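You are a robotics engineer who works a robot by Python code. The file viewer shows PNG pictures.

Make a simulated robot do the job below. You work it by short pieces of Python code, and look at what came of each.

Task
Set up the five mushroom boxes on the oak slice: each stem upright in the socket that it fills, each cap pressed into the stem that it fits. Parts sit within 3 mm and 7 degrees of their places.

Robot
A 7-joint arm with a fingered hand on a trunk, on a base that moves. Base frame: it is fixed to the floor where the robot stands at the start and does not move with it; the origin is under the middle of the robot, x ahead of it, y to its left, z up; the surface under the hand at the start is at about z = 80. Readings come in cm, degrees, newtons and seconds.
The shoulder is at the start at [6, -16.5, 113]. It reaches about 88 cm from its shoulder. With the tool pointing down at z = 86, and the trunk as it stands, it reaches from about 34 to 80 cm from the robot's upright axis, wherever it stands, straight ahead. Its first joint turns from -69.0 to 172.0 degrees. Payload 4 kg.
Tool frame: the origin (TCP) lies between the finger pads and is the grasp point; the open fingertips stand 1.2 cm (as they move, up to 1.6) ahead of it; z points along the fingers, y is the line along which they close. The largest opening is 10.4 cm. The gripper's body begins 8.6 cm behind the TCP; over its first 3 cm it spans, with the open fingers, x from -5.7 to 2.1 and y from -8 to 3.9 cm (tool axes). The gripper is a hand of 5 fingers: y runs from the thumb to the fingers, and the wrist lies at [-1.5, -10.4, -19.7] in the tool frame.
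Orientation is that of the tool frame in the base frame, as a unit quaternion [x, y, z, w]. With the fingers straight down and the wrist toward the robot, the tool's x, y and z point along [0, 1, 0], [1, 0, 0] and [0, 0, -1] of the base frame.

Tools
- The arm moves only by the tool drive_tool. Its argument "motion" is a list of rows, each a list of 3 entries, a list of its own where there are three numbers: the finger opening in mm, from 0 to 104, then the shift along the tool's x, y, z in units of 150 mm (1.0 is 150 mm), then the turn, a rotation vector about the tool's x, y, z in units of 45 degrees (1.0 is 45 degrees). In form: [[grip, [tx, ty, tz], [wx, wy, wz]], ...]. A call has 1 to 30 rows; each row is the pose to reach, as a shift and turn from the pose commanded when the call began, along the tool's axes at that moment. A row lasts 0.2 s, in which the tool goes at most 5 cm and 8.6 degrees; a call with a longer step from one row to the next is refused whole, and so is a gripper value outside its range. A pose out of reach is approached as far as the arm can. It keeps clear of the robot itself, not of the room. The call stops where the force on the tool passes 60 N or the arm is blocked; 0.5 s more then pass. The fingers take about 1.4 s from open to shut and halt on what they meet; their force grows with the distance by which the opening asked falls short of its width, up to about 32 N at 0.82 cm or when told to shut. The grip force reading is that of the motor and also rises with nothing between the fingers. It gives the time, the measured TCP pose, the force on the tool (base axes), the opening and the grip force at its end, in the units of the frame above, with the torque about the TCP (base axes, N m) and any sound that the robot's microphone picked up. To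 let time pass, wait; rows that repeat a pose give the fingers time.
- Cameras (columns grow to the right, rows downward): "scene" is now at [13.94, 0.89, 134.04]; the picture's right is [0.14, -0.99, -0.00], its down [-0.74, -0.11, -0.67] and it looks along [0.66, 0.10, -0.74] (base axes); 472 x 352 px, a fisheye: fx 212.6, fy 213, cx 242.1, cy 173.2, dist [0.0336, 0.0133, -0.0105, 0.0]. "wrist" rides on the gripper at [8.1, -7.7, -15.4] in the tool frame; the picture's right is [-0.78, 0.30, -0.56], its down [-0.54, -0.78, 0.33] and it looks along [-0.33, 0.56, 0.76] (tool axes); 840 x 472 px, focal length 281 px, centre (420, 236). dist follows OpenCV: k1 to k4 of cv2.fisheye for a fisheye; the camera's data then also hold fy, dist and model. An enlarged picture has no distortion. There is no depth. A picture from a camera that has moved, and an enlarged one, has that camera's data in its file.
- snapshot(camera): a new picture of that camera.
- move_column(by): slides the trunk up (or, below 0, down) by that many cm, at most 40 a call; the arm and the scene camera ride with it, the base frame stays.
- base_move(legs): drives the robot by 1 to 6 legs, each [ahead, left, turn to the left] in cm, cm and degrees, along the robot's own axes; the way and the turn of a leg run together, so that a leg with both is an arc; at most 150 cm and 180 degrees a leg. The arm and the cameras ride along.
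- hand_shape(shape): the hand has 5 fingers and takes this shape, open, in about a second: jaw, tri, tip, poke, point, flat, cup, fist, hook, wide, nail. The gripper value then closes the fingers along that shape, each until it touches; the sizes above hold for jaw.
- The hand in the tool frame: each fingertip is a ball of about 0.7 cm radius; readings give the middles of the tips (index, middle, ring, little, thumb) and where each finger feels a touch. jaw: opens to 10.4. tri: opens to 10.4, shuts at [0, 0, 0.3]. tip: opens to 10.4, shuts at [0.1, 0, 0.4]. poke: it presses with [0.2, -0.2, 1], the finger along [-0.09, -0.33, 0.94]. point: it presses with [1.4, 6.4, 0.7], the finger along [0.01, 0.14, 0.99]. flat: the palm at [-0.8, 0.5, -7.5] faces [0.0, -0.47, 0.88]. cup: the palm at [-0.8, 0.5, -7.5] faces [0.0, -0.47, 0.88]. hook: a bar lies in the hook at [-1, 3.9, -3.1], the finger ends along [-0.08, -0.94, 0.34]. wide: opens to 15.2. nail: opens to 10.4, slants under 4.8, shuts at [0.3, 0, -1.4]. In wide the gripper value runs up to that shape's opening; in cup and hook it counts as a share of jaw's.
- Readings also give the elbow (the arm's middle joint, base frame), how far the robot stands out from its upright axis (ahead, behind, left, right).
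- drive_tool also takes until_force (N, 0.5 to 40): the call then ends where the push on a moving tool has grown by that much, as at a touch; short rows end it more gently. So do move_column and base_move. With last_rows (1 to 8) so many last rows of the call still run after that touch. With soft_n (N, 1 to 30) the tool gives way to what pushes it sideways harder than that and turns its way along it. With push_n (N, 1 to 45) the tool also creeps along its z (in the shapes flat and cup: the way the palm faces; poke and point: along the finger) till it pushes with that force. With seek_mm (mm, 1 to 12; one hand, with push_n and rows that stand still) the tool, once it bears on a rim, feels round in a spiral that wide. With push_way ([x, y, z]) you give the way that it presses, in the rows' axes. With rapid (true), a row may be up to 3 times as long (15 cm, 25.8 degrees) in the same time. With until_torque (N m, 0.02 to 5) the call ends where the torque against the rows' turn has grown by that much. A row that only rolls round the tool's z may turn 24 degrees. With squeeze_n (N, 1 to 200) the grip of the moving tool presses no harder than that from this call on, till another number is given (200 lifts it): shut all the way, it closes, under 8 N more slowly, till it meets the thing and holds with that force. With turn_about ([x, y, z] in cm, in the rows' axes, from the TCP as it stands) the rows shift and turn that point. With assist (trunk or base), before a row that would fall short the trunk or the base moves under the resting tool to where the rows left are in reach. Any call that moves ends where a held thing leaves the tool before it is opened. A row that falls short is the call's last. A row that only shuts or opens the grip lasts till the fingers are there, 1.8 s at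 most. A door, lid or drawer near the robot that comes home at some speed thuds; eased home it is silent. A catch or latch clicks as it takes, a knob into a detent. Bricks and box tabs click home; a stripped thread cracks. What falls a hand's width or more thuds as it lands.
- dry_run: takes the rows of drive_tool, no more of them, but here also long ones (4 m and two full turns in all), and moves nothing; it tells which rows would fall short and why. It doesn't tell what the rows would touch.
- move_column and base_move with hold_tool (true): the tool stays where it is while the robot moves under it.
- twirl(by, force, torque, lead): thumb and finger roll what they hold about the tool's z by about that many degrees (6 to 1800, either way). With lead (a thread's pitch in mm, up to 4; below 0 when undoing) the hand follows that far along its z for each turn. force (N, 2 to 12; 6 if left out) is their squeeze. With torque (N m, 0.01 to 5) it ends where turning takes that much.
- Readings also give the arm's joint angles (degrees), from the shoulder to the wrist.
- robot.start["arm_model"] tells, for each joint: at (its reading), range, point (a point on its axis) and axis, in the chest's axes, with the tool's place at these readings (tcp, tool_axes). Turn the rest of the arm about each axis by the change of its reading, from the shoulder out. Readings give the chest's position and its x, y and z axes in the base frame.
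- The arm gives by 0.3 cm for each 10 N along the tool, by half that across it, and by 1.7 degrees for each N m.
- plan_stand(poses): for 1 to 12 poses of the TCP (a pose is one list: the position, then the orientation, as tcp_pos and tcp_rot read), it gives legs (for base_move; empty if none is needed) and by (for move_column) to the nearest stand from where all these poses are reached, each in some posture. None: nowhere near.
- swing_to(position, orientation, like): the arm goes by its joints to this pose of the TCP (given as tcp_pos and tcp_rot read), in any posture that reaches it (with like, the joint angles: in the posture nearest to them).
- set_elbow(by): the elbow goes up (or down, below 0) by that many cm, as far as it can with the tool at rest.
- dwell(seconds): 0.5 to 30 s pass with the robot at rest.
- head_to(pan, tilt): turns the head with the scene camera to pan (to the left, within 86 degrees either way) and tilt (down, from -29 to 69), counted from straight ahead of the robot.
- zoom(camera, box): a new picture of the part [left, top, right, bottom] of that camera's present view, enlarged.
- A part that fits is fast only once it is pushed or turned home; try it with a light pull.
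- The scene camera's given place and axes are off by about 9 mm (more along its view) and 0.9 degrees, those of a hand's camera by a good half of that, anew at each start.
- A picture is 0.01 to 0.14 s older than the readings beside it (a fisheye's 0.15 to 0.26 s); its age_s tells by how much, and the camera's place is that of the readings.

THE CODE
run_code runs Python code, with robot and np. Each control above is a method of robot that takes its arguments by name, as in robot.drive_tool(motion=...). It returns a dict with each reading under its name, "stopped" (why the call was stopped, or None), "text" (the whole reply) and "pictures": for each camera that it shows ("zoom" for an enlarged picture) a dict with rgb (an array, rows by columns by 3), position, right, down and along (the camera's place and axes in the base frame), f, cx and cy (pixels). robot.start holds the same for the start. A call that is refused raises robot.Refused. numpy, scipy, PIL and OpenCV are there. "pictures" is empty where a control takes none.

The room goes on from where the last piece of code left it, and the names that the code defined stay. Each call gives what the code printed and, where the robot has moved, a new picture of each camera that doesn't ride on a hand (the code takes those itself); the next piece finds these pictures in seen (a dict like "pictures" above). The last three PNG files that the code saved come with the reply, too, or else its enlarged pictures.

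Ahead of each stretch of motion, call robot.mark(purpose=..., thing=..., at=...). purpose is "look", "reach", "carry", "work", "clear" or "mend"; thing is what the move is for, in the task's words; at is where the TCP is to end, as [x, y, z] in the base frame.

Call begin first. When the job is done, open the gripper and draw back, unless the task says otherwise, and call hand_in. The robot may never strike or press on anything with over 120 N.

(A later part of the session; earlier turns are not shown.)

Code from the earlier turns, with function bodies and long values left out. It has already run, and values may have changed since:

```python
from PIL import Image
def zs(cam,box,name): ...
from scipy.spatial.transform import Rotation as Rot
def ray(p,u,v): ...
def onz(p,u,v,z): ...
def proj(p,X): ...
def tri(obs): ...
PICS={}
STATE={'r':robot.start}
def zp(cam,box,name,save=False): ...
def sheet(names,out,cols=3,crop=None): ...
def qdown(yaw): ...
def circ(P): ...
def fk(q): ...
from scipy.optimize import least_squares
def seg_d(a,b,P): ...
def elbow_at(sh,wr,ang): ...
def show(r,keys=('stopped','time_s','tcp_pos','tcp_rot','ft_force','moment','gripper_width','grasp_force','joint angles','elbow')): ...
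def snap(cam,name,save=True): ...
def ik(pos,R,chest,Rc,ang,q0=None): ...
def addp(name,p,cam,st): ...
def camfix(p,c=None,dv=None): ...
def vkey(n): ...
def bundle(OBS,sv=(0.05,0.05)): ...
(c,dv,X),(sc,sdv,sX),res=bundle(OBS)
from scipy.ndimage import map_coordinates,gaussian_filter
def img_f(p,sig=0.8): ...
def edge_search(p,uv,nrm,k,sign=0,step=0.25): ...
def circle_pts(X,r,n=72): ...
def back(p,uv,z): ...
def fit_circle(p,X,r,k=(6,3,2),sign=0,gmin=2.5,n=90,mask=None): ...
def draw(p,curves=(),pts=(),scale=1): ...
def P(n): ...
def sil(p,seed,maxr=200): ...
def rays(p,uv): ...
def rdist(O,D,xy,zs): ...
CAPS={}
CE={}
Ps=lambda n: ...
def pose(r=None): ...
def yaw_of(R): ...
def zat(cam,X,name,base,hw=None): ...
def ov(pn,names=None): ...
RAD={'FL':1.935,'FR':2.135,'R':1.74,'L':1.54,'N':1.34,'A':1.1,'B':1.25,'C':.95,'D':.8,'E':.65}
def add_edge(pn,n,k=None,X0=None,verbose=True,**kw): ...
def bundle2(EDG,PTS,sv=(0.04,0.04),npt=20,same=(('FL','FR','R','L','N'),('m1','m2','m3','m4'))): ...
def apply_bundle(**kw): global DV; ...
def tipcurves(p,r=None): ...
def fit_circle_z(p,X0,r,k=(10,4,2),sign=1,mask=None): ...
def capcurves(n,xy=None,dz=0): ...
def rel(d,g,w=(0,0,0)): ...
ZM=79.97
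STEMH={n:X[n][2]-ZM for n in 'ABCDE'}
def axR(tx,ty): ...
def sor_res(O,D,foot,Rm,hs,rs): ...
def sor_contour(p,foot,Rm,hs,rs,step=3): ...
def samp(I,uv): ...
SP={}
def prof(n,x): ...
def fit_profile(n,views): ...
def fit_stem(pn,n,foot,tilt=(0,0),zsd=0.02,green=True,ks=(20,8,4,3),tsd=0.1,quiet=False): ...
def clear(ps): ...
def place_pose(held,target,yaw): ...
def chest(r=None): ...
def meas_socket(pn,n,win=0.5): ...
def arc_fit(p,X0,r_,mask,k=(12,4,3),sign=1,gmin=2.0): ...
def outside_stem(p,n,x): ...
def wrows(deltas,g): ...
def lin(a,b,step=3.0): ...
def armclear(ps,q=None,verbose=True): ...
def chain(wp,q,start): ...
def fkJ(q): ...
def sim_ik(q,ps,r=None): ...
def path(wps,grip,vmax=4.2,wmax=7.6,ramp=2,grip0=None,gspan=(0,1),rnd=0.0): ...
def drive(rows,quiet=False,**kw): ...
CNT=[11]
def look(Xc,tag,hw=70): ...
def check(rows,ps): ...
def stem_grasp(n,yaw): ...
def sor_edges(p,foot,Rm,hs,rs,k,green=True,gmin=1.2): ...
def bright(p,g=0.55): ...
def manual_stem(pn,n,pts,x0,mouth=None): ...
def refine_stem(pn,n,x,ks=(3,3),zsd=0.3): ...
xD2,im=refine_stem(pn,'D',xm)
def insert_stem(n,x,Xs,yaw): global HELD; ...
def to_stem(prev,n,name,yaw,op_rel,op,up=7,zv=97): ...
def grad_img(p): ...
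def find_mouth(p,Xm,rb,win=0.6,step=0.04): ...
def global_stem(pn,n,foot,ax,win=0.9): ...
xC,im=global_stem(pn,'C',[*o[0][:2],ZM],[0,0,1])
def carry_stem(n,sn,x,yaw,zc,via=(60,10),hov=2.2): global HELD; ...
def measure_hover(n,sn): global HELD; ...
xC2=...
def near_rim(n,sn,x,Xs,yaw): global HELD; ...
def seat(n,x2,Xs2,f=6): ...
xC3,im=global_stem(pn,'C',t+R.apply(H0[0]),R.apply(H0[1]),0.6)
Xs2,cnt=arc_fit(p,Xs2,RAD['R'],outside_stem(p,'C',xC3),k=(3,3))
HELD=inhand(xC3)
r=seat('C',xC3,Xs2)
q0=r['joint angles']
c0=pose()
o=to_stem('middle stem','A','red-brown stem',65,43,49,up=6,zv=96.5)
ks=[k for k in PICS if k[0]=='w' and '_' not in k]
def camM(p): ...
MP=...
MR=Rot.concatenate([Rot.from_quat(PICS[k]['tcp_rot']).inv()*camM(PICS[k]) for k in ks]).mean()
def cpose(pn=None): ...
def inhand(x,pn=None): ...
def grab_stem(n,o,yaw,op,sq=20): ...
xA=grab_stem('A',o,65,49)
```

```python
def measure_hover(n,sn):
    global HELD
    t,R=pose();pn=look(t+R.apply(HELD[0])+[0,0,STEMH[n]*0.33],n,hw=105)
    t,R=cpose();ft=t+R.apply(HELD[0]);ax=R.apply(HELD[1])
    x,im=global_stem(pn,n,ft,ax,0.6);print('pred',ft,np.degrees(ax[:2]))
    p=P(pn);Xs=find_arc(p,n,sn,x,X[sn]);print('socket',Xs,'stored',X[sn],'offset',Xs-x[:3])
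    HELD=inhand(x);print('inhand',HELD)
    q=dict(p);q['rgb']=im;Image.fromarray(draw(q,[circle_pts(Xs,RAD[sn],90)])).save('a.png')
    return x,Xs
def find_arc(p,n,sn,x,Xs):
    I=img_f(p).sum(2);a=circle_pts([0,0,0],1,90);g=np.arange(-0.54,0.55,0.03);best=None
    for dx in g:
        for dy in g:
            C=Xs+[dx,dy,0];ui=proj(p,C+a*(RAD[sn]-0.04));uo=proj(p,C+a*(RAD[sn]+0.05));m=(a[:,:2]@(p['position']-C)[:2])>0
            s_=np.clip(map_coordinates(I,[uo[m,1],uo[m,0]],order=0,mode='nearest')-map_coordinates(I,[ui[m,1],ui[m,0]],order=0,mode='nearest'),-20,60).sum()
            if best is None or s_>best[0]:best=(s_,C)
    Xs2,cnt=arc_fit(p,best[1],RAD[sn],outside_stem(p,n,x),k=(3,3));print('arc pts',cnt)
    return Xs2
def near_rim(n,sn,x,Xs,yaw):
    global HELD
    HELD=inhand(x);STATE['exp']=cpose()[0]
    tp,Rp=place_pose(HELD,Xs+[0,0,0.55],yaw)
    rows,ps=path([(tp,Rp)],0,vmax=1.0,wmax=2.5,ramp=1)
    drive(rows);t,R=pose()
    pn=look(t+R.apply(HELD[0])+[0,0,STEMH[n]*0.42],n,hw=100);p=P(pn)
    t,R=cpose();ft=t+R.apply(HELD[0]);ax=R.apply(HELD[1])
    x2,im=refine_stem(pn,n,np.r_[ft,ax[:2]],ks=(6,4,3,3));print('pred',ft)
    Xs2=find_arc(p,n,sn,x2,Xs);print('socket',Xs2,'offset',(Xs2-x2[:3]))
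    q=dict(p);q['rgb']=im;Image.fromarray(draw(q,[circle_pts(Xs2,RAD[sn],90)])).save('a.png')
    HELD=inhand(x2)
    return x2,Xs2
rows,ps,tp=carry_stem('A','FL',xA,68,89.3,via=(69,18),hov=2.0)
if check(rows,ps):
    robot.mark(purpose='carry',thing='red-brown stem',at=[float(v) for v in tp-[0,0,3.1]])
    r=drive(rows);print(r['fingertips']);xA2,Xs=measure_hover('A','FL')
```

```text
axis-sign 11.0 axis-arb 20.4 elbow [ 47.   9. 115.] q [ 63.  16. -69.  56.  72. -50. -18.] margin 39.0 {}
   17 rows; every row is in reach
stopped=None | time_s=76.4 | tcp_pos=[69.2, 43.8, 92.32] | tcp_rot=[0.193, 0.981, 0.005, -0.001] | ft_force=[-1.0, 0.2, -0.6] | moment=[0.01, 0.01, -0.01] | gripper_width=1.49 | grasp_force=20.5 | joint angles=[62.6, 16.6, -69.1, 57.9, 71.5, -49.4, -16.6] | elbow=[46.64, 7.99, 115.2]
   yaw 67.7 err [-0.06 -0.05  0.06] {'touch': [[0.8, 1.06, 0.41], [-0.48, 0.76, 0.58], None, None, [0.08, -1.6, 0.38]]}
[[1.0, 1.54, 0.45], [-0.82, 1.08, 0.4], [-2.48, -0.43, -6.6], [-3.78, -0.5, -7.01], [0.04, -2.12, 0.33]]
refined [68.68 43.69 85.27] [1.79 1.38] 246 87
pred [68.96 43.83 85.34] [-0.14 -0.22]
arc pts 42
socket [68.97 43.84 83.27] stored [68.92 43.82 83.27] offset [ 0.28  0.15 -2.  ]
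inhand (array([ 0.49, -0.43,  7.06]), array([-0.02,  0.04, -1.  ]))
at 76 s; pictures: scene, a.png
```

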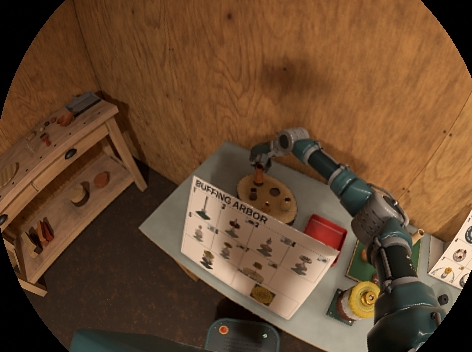

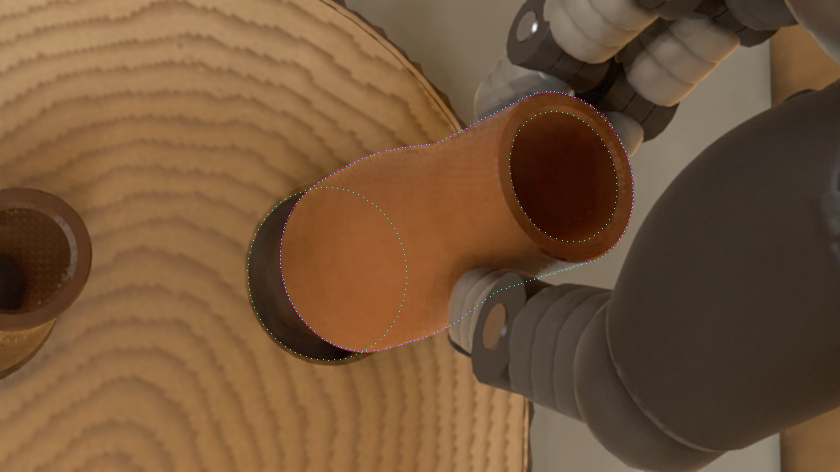

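```python
xA3,Xs2=near_rim('A','FL',xA2,Xs,68)
import shutil;shutil.copy('a.png','b.png')
if np.linalg.norm((Xs2-xA3[:3])[:2])<0.35 and np.abs(np.degrees(xA3[3:])).max()<1.5:
    r=seat('A',xA3,Xs2)
```

```text
stopped=None | time_s=77.4 | tcp_pos=[69.44, 43.68, 90.89] | tcp_rot=[0.189, 0.982, 0.02, 0.011] | ft_force=[-0.2, -0.5, -0.1] | moment=[-0.03, 0.01, -0.01] | gripper_width=1.48 | grasp_force=20.2 | joint angles=[61.3, 17.3, -70.2, 58.1, 72.0, -45.4, -18.1] | elbow=[46.58, 7.52, 114.73]
   yaw 68.2 err [ 0.08 -0.13 -0.01] {'touch': [[0.78, 1.15, 0.4], [-0.46, 0.78, 0.54], None, None, [0.17, -1.71, 0.32]]}
refined [68.96 43.83 83.95] [-0.13 -0.21] 254 89
pred [68.97 43.82 83.95]
arc pts 31
socket [68.96 43.86 83.27] offset [ 0.    0.03 -0.68]
stopped=stopped in row 6: the force on the tool changed by as much as was asked; the commanded pose now lies on the row's line, as far along as the tool got | time_s=79.1 | tcp_pos=[69.59, 43.75, 90.06] | tcp_rot=[0.189, 0.982, 0.02, 0.011] | ft_force=[-1.0, -0.2, -1.1] | moment=[0.03, 0.02, 0.02] | gripper_width=1.51 | grasp_force=19.9 | joint angles=[60.6, 16.3, -69.8, 56.0, 72.3, -44.7, -19.7] | elbow=[45.94, 8.32, 114.39]
   yaw 68.2 err [0.15 0.04 0.  ] {'touch': [[0.86, 1.09, 0.41], [-0.44, 0.85, 0.54], None, None, [0.23, -1.65, 0.3]]}
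foot by pose [69.18 43.79 82.98]
mouth [69.43 43.93 89.86] 2.173292556693153 35 socket [68.96 43.86 83.27]
at 79 s; pictures: scene, b.png, a.png
```

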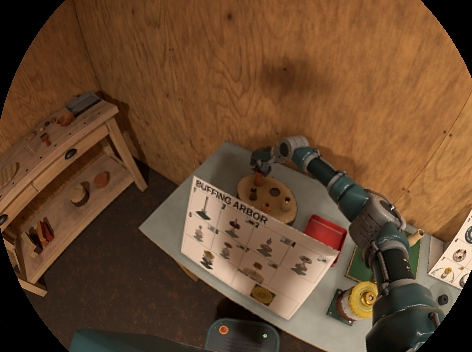

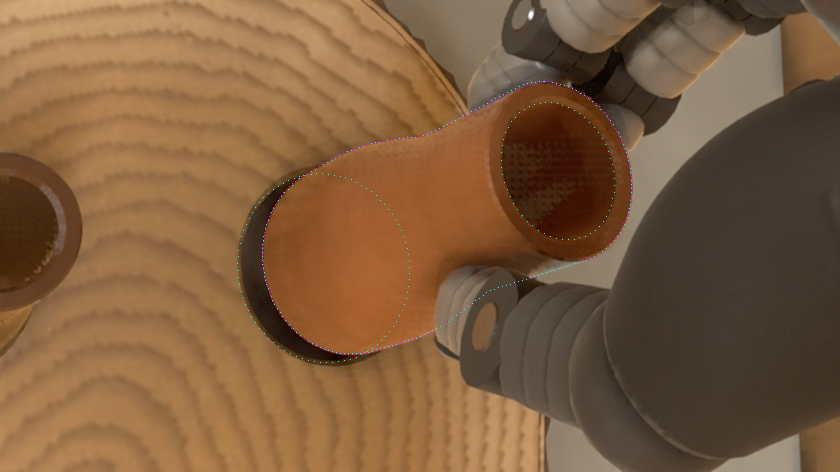

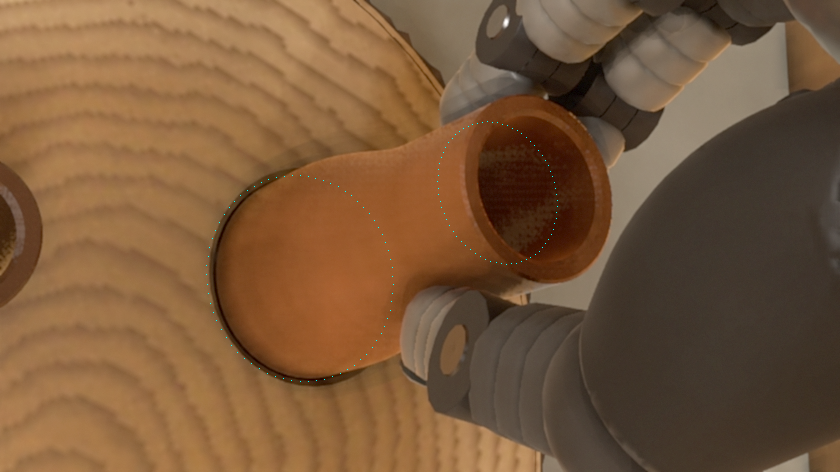

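```python
pn='w%d_A'%CNT[0];p=P(pn);t,R=cpose();ft=t+R.apply(HELD[0]);ax=R.apply(HELD[1]);print('rigid',ft,np.degrees(ax[:2]))
xA4,im=global_stem(pn,'A',ft,ax,0.5)
Xs3,cnt=arc_fit(p,np.r_[Xs2[:2],83.39],RAD['FL']+0.13,outside_stem(p,'A',xA4),k=(6,3));print('outer rim',Xs3,cnt,Xs3-xA4[:3])
zat('wrist',Xs3,'tmp','w%d'%CNT[0],hw=45);PICS['w%d_z'%CNT[0]]=PICS['tmp'];pz=P('w%d_z'%CNT[0])
c_,_=sor_contour(pz,xA4[:3],axR(*xA4[3:]),*SP['A'],6)
sheet([im,draw(bright(pz),[circle_pts(Xs3,RAD['FL']+0.13,90),back(pz,c_,0.)])],'a.png',1)
```

```text
rigid [69.19 43.87 82.83] [-0.03 -0.17]
refined [69.06 43.89 82.82] [ 1.56 -0.48] 237 88
outer rim [69.09 43.9  83.39] 48 [0.04 0.01 0.57]
at 79 s; pictures: a.png
```

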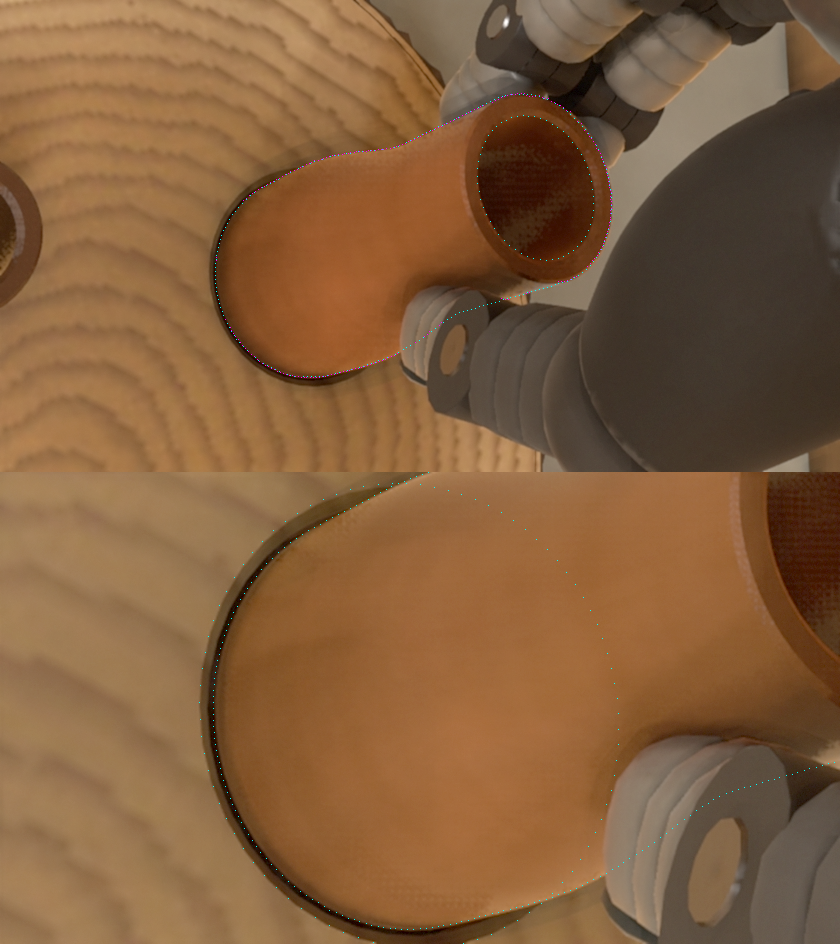

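```python
HELD=inhand(xA4)
r=drive(wrows([[-0.15,0.04,-z] for z in (0.15,0.4,0.65,0.85,1.05,1.25,1.45)],0),until_force=6)
t,R=pose();pn=look(t+R.apply(HELD[0])+[0,0,4],'A',hw=95);t,R=cpose();print('foot by pose',t+R.apply(HELD[0]))
Image.fromarray(bright(P(pn),0.7)['rgb']).save('a.png')
```

```text
stopped=stopped in row 7: the force on the tool changed by as much as was asked; the commanded pose now lies on the row's line, as far along as the tool got | time_s=81.2 | tcp_pos=[69.36, 43.8, 89.16] | tcp_rot=[0.189, 0.982, 0.02, 0.011] | ft_force=[-0.7, -0.8, 2.2] | moment=[0.0, 0.02, -0.01] | gripper_width=1.57 | grasp_force=19.7 | joint angles=[59.9, 15.7, -69.7, 55.0, 72.2, -44.0, -20.5] | elbow=[45.75, 8.41, 113.9]
   yaw 68.2 err [0.02 0.04 0.  ] {'touch': [[0.73, 1.11, 0.33], [-0.59, 0.68, 0.38], None, None, [-0.03, -1.71, 0.34]]}
foot by pose [68.95 43.87 82.1 ]
at 81 s; pictures: scene, a.png
```

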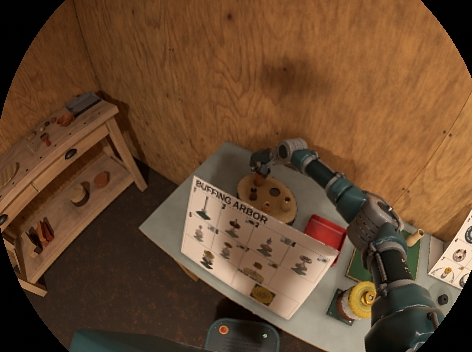

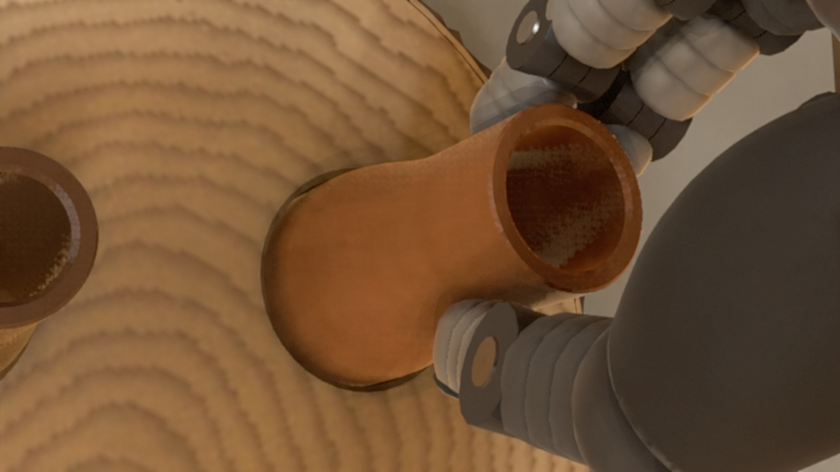

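```python
p=camfix(PICS['w26']);print(PICS['w26']['tcp_pos'],[onz(p,u,v,79.3) for u,v in [(440,20),(438,150),(437,250),(437,440)]])
p=camfix(PICS['w18']);print(PICS['w18']['tcp_pos'],[onz(p,u,v,79.3) for u,v in [(470,20),(477,150),(494,390)]])
q0=r['joint angles'];c0=pose()
for n,sn,y1s,y2s in [('B','FR',(20,30),(55,))]:
  for y1 in y1s:
    g=np.r_[X[n][:2],X[n][2]-0.6];s_=np.r_[X[sn][:2],82.2+STEMH[n]-0.6]
    q,cur=chain([(c0[0]+[0,0,7],c0[1]),(np.array([67,10,97.]),qdown((y1+68)/2)),(g+[0,0,7],qdown(y1)),(g,qdown(y1))],q0,c0)
    for y2 in y2s: chain([(g+[0,0,10],qdown(y1)),(np.array([68,15,99.]),qdown(y2)),(s_+[0,0,8],qdown(y2)),(s_,qdown(y2))],q,cur)
```

```text
[70.64, -5.4, 92.12] [array([88.44, 56.9 , 79.3 ]), array([84.49, 20.37, 79.3 ]), array([82.69,  2.82, 79.3 ]), array([ 80.74, -18.6 ,  79.3 ])]
[59.71, -25.81, 91.42] [array([87.42, 42.04, 79.3 ]), array([82.38,  2.05, 79.3 ]), array([ 78.34, -35.81,  79.3 ])]
  axis-sign 10.8 axis-arb 20.3 elbow [ 33. -22. 122.] q [ 35.  74. -59.  51. 126. -35. -52.] margin 38.0 {'palm-sign2': 3.9}
  axis-sign 11.8 axis-arb 17.6 elbow [ 45.   0. 114.] q [ 57.  30. -71.  76.  58. -48.   7.] margin 40.0 {'palm-sign2': 4.2}
  axis-sign 10.8 axis-arb 20.3 elbow [ 34. -21. 120.] q [ 36.  71. -55.  43. 129. -45. -67.] margin 35.0 {'wrist-sign2': 6.6, 'palm-sign2': 3.6}
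  axis-sign 11.8 axis-arb 17.6 elbow [ 45.   0. 114.] q [ 57.  30. -71.  76.  58. -48.   7.] margin 36.0 {'wrist-sign2': 7.6, 'palm-sign2': 3.8}
at 81 s; pictures: none, as the robot has not moved
```

```python
GOFF=np.array([-0.03,-0.12,0])
o=to_stem('red-brown stem','B','largest stem',22,46,52,up=6,zv=97)
```

```text
axis-sign 10.3 axis-arb 20.0 elbow [ 32. -23. 124.] q [ 38.  79. -59.  57. 123. -39. -48.] margin 40.0 {'palm-sign2': 4.5}
   20 rows; every row is in reach
stopped=None | time_s=87.7 | tcp_pos=[70.11, -23.62, 92.83] | tcp_rot=[0.559, 0.829, 0.001, 0.0] | ft_force=[0.2, 0.0, 0.8] | moment=[0.02, -0.02, -0.01] | gripper_width=5.04 | grasp_force=0.1 | joint angles=[36.2, 79.7, -57.3, 58.9, 121.4, -37.5, -46.1] | elbow=[31.3, -22.93, 124.56]
   yaw 22.0 err [ 0.08  0.12 -0.17] {}
[ 69.93 -23.79  88.53] 2.522381684204931 81 [ 69.94 -23.83  88.53]
at 88 s; pictures: scene, a.png
```

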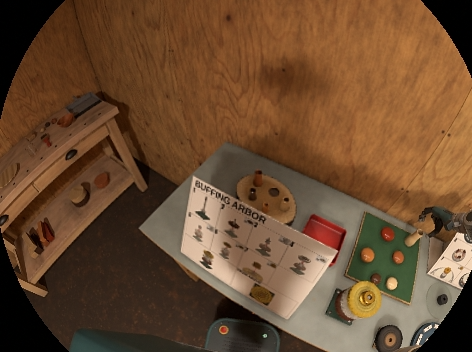

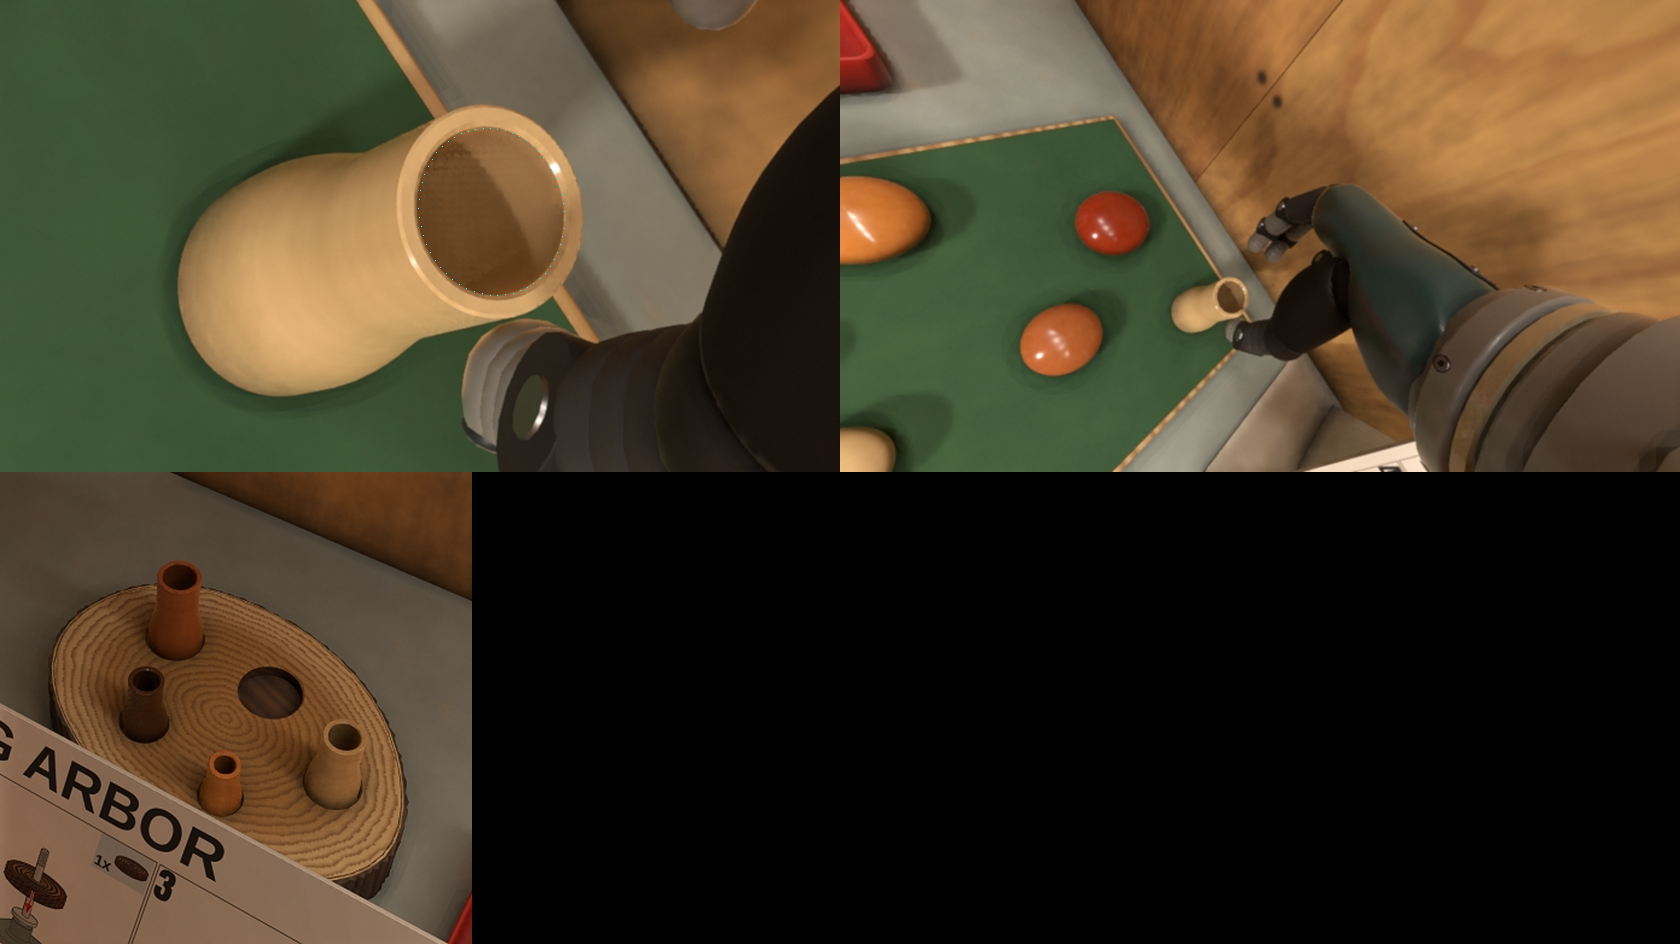

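```python
xB=grab_stem('B',o,22,52)
```

```text
stopped=None | time_s=90.8 | tcp_pos=[69.9, -23.89, 88.04] | tcp_rot=[0.559, 0.829, 0.001, 0.0] | ft_force=[0.3, 0.2, -0.9] | moment=[0.01, -0.02, 0.04] | gripper_width=2.37 | grasp_force=16.1 | joint angles=[32.4, 74.3, -55.6, 52.3, 125.0, -35.9, -53.1] | elbow=[32.23, -21.85, 121.87]
   yaw 22.0 err [-0.13 -0.17  0.01] {'mean force': [-0.11, -0.22, -0.08], 'touch': [[0.72, 1.45, 0.41], [-0.66, 1.29, 0.4], None, None, [-0.03, -1.72, 0.32]]}
[[0.89, 1.77, 0.38], [-0.85, 1.6, 0.37], [-2.45, -0.64, -6.14], [-3.63, -0.78, -6.62], [-0.15, -2.15, 0.19]]
refined [ 69.98 -24.04  80.12] [0.51 1.42] 282 89
inhand (array([-0.12, -0.15,  8.03]), array([ 0.02,  0.02, -1.  ]))
at 91 s; pictures: scene, a.png
```

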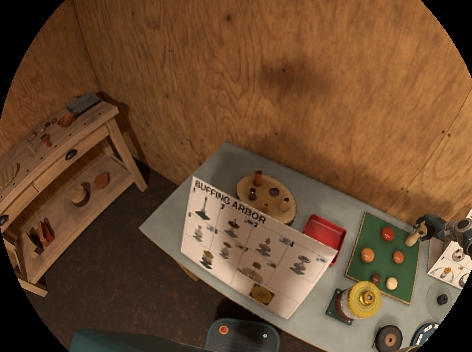

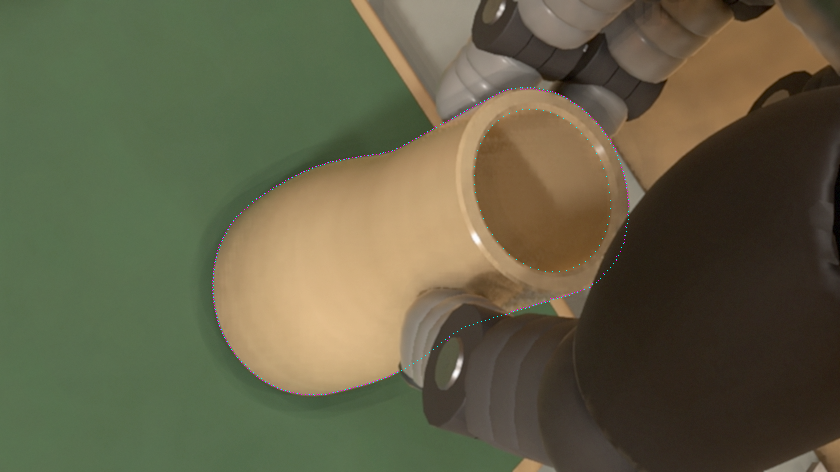

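```python
rows,ps,tp=carry_stem('B','FR',xB,55,90.3,via=(69,12),hov=2.0)
if check(rows,ps):
    robot.mark(purpose='carry',thing='largest stem',at=[float(v) for v in tp-[0,0,3.1]])
    r=drive(rows);print(r['fingertips']);xB2,Xs=measure_hover('B','FR')
```

```text
axis-sign 12.9 axis-arb 18.3 elbow [ 46.  -0. 115.] q [ 58.  30. -68.  78.  58. -51.   7.] margin 40.0 {'palm-sign2': 4.0}
   20 rows; every row is in reach
stopped=None | time_s=95.9 | tcp_pos=[67.5, 36.23, 93.36] | tcp_rot=[0.302, 0.953, 0.005, -0.003] | ft_force=[-0.3, -0.2, 0.0] | moment=[-0.01, 0.01, -0.02] | gripper_width=2.0 | grasp_force=20.3 | joint angles=[58.3, 31.1, -68.8, 79.8, 58.0, -51.3, 8.8] | elbow=[45.87, -0.72, 114.91]
   yaw 54.8 err [-0.07 -0.06  0.06] {'touch': [[0.77, 1.33, 0.4], [-0.7, 1.29, 0.29], None, None, [0.0, -1.68, 0.31]]}
[[0.89, 1.77, 0.38], [-0.85, 1.7, 0.34], [-2.57, -0.54, -6.5], [-3.68, -0.59, -6.98], [0.03, -2.07, 0.27]]
refined [67.59 36.25 85.15] [-1.49  1.02] 249 82
pred [67.41 36.4  85.22] [ 0.07 -0.23]
arc pts 32
socket [67.49 36.27 83.27] stored [67.54 36.31 83.27] offset [-0.1   0.02 -1.88]
inhand (array([-0.24, -0.06,  8.1 ]), array([ 0.04,  0.01, -1.  ]))
at 96 s; pictures: scene, a.png
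```

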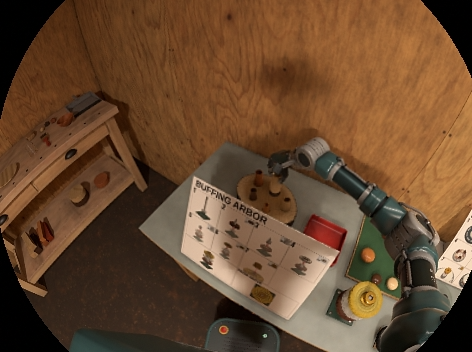

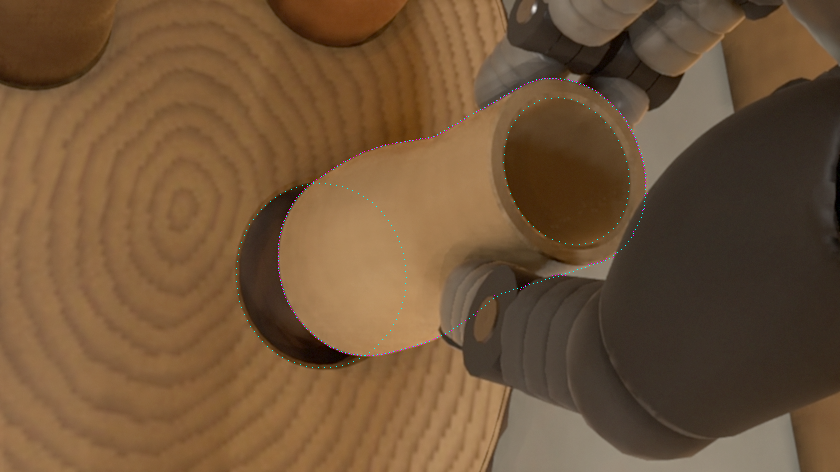

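```python
xB3,Xs2=near_rim('B','FR',xB2,Xs,55)
shutil.copy('a.png','b.png')
if np.linalg.norm((Xs2-xB3[:3])[:2])<0.4 and np.abs(np.degrees(xB3[3:])).max()<1.5:
    r=seat('B',xB3,Xs2,f=8)
```

```text
stopped=None | time_s=96.8 | tcp_pos=[67.63, 35.97, 91.98] | tcp_rot=[0.298, 0.954, 0.008, -0.017] | ft_force=[-0.3, 0.4, 0.2] | moment=[-0.01, 0.05, 0.06] | gripper_width=2.0 | grasp_force=20.7 | joint angles=[57.3, 30.7, -68.4, 77.1, 60.9, -49.7, 5.4] | elbow=[45.41, -0.45, 114.55]
   yaw 55.3 err [ 0.07 -0.25  0.05] {'touch': [[0.83, 1.42, 0.35], [-0.74, 1.28, 0.32], None, None, [0.03, -1.74, 0.31]]}
refined [67.57 36.12 83.91] [-0.01  0.32] 257 83
pred [67.56 36.12 83.92]
arc pts 35
socket [67.47 36.33 83.27] offset [-0.1   0.21 -0.64]
stopped=None | time_s=98.6 | tcp_pos=[67.45, 36.3, 90.16] | tcp_rot=[0.299, 0.954, 0.01, -0.017] | ft_force=[0.7, -1.3, 6.8] | moment=[-0.01, 0.0, -0.02] | gripper_width=2.01 | grasp_force=19.8 | joint angles=[55.8, 29.5, -68.7, 75.1, 60.1, -47.6, 4.6] | elbow=[45.07, 0.08, 113.45]
   yaw 55.2 err [-0.08  0.12  0.38] {'touch': [[0.79, 1.47, 0.4], [-0.68, 1.32, 0.3], None, None, [0.04, -1.72, 0.33]]}
foot by pose [67.4  36.35 82.05]
mouth [67.45 36.27 90.81] 2.5012096222743256 74 socket [67.47 36.33 83.27]
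at 99 s; pictures: scene, b.png, a.png
```

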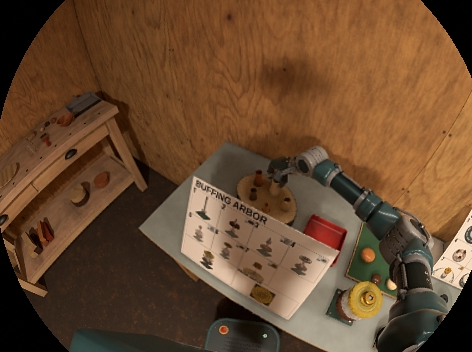

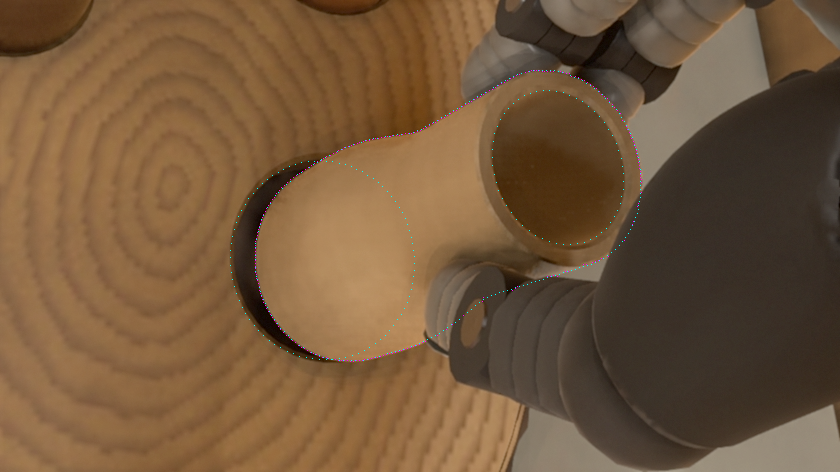

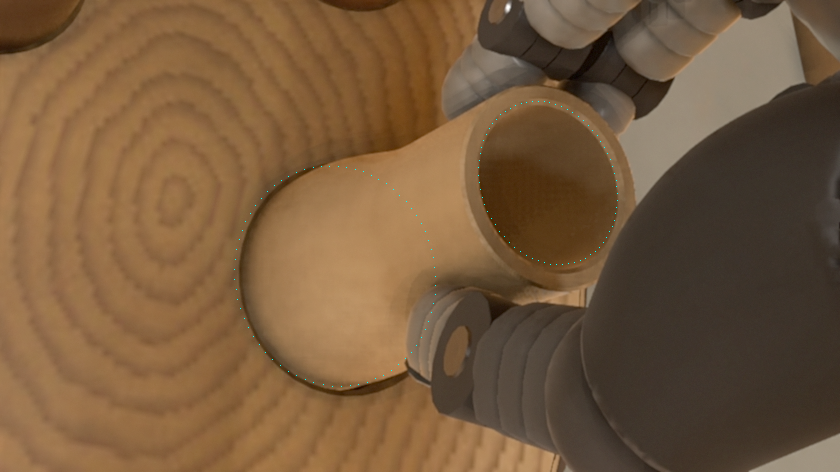

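```python
def to_cap(prev,cn,name,yaw,op_rel,op,up=6,zv=96.5,hz=87.5,first=None):
    t,R=pose();Rg=qdown(yaw);g=np.r_[CAPS[cn][:2],81.7];ym=(yaw+yaw_of(R))/2
    rows,ps=path([(t+[0,0,up],R),([(t[0]+g[0])/2+2,12,zv],qdown(ym)),(np.r_[g[:2],hz]+[1,2.5,4.5],Rg),(np.r_[g[:2],hz],Rg)],op,grip0=op_rel,gspan=(0.3,0.7),rnd=3)
    if not check(rows,ps): return None
    robot.mark(purpose='clear',thing=prev,at=[float(v) for v in t+[0,0,up]])
    drive([rel([0,0,0],op_rel)],quiet=True)
    robot.mark(purpose='reach',thing=name,at=[float(v) for v in g])
    drive(rows)
    pn=look(np.r_[g[:2],82],cn,hw=80)
    b='s%d'%CNT[0];snap('scene',b,False);zp('scene',[228,152,306,230],b+'_sl')
    return pn
pn=to_cap('largest stem','brown','brown cap',65,50,58)
b=vkey(pn)
for cn in ['red','orL','orS','cream']: zat('wrist',np.r_[CAPS[cn][:2],81.8],b+'_'+cn,b)
sheet([draw(P(b+'_'+cn),capcurves(cn)[:1]) for cn in CAPS]+[PICS[b]['rgb']],'a.png',2)
Image.fromarray(PICS['s%d_sl'%CNT[0]]['rgb']).save('b.png')
```

```text
axis-sign 12.2 axis-arb 17.6 elbow [ 26. -26. 131.] q [ 35.  95. -83.  97. 151. -28. -98.] margin 13.0 {'cam-sign': 7.2, 'palm-arb': 7.8}
   16 rows; every row is in reach
stopped=None | time_s=105.6 | tcp_pos=[49.73, -9.69, 87.61] | tcp_rot=[0.217, 0.976, -0.002, 0.0] | ft_force=[-0.2, -0.6, 0.5] | moment=[0.01, -0.01, -0.01] | gripper_width=5.8 | grasp_force=0.0 | joint angles=[32.6, 95.5, -80.4, 98.9, 149.4, -26.7, -95.6] | elbow=[25.93, -25.67, 131.33]
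   yaw 64.9 err [ 0.07  0.21 -0.02] {}
at 106 s; pictures: scene, a.png, b.png
```

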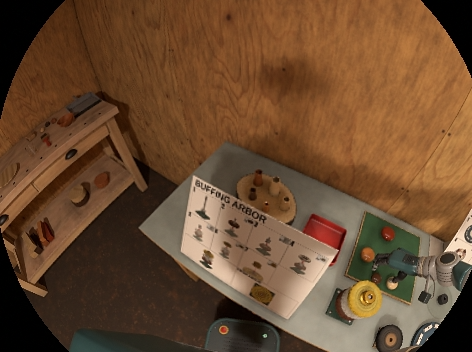

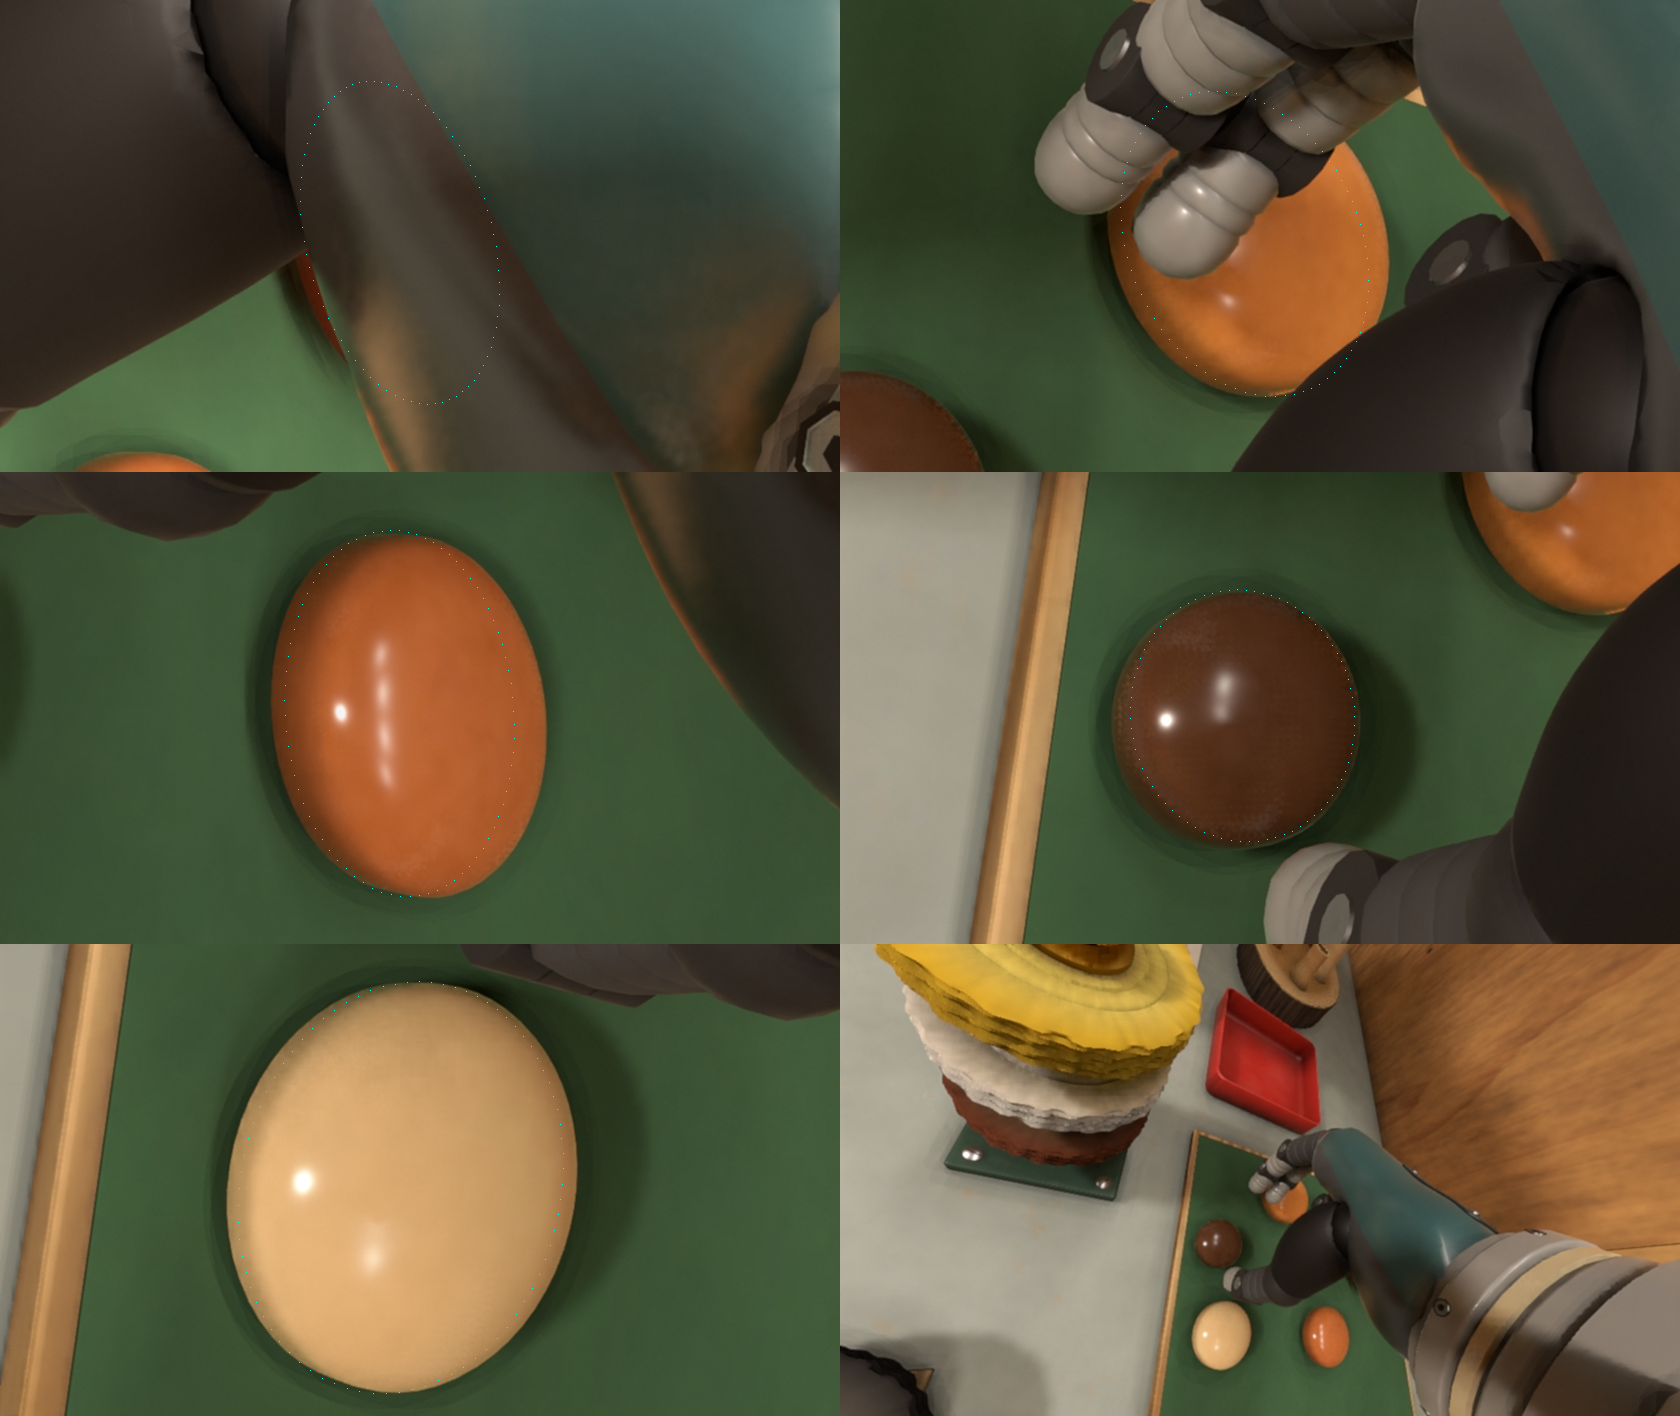

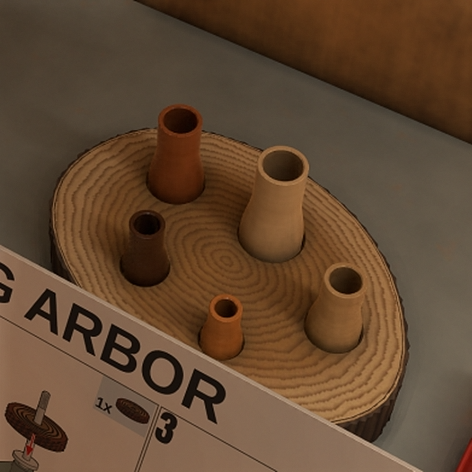

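```python
b=vkey(pn)
def cap_prof(x):
    R_,zb,ze,zt,pw=x   # radius, rim bottom, start of dome, top (heights over the mat), dome power
    th=np.linspace(0,np.pi/2,40)
    hs=np.r_[zb,np.linspace(zb+0.08,ze,6)[:-1],ze+(zt-ze)*np.sin(th)**(2/pw)];rs=np.r_[R_-0.08,np.full(5,R_),R_*np.cos(th).clip(0)**(2/pw)]
    return hs,rs
CP={}
extra={'cream':[b+'_cream'],'orS':[b+'_orS'],'orL':[b+'_orL'],'brown':[b+'_brown','w6_br'],'red':[]}
for cn in CAPS:
    data=[]
    for (n_,pn_),e in CE.items():
        if n_==cn: data.append((pn_,*rays(P(pn_),e[::3])))
    for pn_ in extra[cn]:
        p=P(pn_);c_=CAPS[cn];hs,rs=cap_prof([c_[3],1.1,1.5,c_[2]+c_[4]-ZM,2])
        e=sor_edges(p,np.r_[c_[:2],ZM],np.eye(3),hs,rs,16,True,gmin=2.0);data.append((pn_,*rays(p,e)))
    nv=len(data)
    def f(x):
        hs,rs=cap_prof(x[2:7]);res=[]
        for i,(pn_,O,D) in enumerate(data):
            res.append(sor_res(O,D,np.r_[x[:2]+x[7+2*i:9+2*i],ZM],np.eye(3),hs,rs)/0.02)
            near=pn_ in extra[cn];res.append(x[7+2*i:9+2*i]/((0.3 if cn=='brown' else 0.12) if near else 0.04)*3)
        res.append([max(0,x[3]+0.1-x[4])*100,(x[6]-2)/0.3])
        return np.concatenate(res)
    rr=least_squares(f,np.r_[CAPS[cn][:2],CAPS[cn][3],1.0,1.6,3.4,2.0,np.zeros(2*nv)],loss='soft_l1')
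    CP[cn]=rr.x[2:7];print(cn,rr.x[:2],'R,zb,ze,zt,pw',rr.x[2:7],'res %.3f'%(np.median(np.abs(rr.fun))*0.02),rr.x[-2:])
    CAPS[cn][:2]=rr.x[:2]+(rr.x[-4:-2] if cn=='brown' else 0)
```

```text
red [ 69.19 -12.64] R,zb,ze,zt,pw [2.97 0.96 1.86 3.32 1.93] res 0.010 [0.   0.01]
orL [57.28 -4.97] R,zb,ze,zt,pw [2.74 1.07 1.95 3.52 1.69] res 0.007 [0.01 0.01]
orS [ 60.63 -18.29] R,zb,ze,zt,pw [2.48 1.14 2.02 3.33 1.77] res 0.007 [-0.01 -0.01]
brown [49.54 -9.86] R,zb,ze,zt,pw [1.96 1.22 2.11 4.14 1.31] res 0.012 [-0.14 -0.17]
cream [ 49.76 -16.79] R,zb,ze,zt,pw [2.24 1.13 1.94 3.14 1.78] res 0.004 [0.   0.02]
at 106 s; pictures: none, as the robot has not moved
```

```python
CP={'brown':[1.98,1.12,1.95,3.05,1.78],'cream':[2.24,1.12,1.95,3.15,1.78],'orS':[2.48,1.12,1.98,3.3,1.78],'orL':[2.74,1.1,1.98,3.45,1.78],'red':[2.98,1.08,1.98,3.55,1.78]}
def cap_edges(p,foot,Rm,hs,rs,k,green,gmin=1.6):
    c_,nr=sor_contour(p,foot,Rm,hs,rs)
    e,g,ok=edge_search(p,c_,nr,k);I=img_f(p)
    ci=samp(I,e-5*nr);co=samp(I,e+4*nr)
    gi=(ci[:,0]-ci[:,2])/(ci[:,0]+ci[:,2]);go=(co[:,0]-co[:,1])/(co[:,0]+co[:,1])
    ok&=(g>gmin)&(gi>0.09)&(ci[:,0]>ci[:,1]*0.98)
    if green: ok&=go<-0.03
    return e[ok]
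def fit_cap(pn,cn,foot,tilt=(0,0),zsd=0.02,tsd=0.002,green=True,ks=(24,10,5,3),quiet=False):
    p=P(pn);hs,rs=cap_prof(CP[cn]);x=np.r_[foot,tilt].astype(float);x0=x.copy()
    for k in ks:
        e=cap_edges(p,x[:3],axR(*x[3:]),hs,rs,k,green);O,D=rays(p,e);sc_=np.linalg.norm(x[:3]-p['position'])/p['f']
        def f(x): return np.r_[sor_res(O,D,x[:3],axR(*x[3:]),hs,rs)/sc_,np.repeat((x[2]-x0[2])/zsd/3,9),np.repeat((x[3:]-x0[3:])/tsd/3,9)]
        rr=least_squares(f,x,loss='soft_l1' if k>8 else 'cauchy',f_scale=max(1,k/5),x_scale=[1,1,1,.3,.3]);x=rr.x
    a=rr.fun[:len(e)]
    if not quiet: print(cn,'plug tip',x[:3],'tilt',np.degrees(x[3:]),(np.abs(a)<2).sum(),'/',len(a),'med %.2f'%np.median(np.abs(a)))
    c_,_=sor_contour(p,x[:3],axR(*x[3:]),hs,rs,5)
    return x,draw(bright(p,0.75),[back(p,c_,0.)],[e[np.abs(a)<2]])
def grab_cap(pn,cn,yaw,op,sq=28):
    x,im=fit_cap(pn,cn,np.r_[CAPS[cn][:2],ZM]);STATE['exp']=cpose()[0]
    Rg=qdown(yaw);g=np.r_[x[:2],82.1]-Rg.apply([0.0,-0.15,0])
    rows,ps=path([(g+[0,0,2.5],Rg),(g,Rg)],op,vmax=2.0,ramp=1,rnd=1);print(clear(ps))
    rows+= [[0.0,rows[-1][1],rows[-1][2]]]*3
    r=drive(rows,squeeze_n=sq);print(r['fingertips'])
    pn2=look(np.r_[x[:2],81.8],cn,hw=90)
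    x2,im2=fit_cap(pn2,cn,x[:3],zsd=0.08,tsd=0.03);print('inhand',inhand(x2));sheet([im,im2],'a.png',1)
    return x2
xb=grab_cap(pn,'brown',65,56)
```

```text
brown plug tip [ 49.52 -10.03  79.98] tilt [-0.    0.03] 224 / 225 med 0.25
{'cam-arb': 4.7, 'palm-arb': 7.3}
stopped=None | time_s=107.6 | tcp_pos=[49.46, -9.82, 82.44] | tcp_rot=[0.218, 0.976, 0.001, -0.002] | ft_force=[1.2, 1.1, 8.3] | moment=[0.11, 0.07, -0.1] | gripper_width=4.89 | grasp_force=0.1 | joint angles=[31.0, 88.8, -84.0, 91.7, 158.6, -25.2, -107.0] | elbow=[27.51, -25.02, 127.7]
   yaw 64.8 err [-0.12  0.08  0.34] {'mean force': [0.48, 0.96, 9.35], 'touch': [[1.19, 3.43, 1.18], None, None, None, [0.4, -4.12, 1.19]]}
[[0.87, 3.14, 0.42], [-0.82, 2.32, 0.36], [-2.47, -0.75, -5.46], [-3.58, -1.0, -6.2], [0.02, -3.72, 0.26]]
brown plug tip [ 49.47 -10.15  79.94] tilt [0.35 0.58] 166 / 169 med 0.38
inhand (array([-0.07, -0.27,  2.4 ]), array([ 0.  ,  0.01, -1.  ]))
at 108 s; pictures: scene, a.png
```

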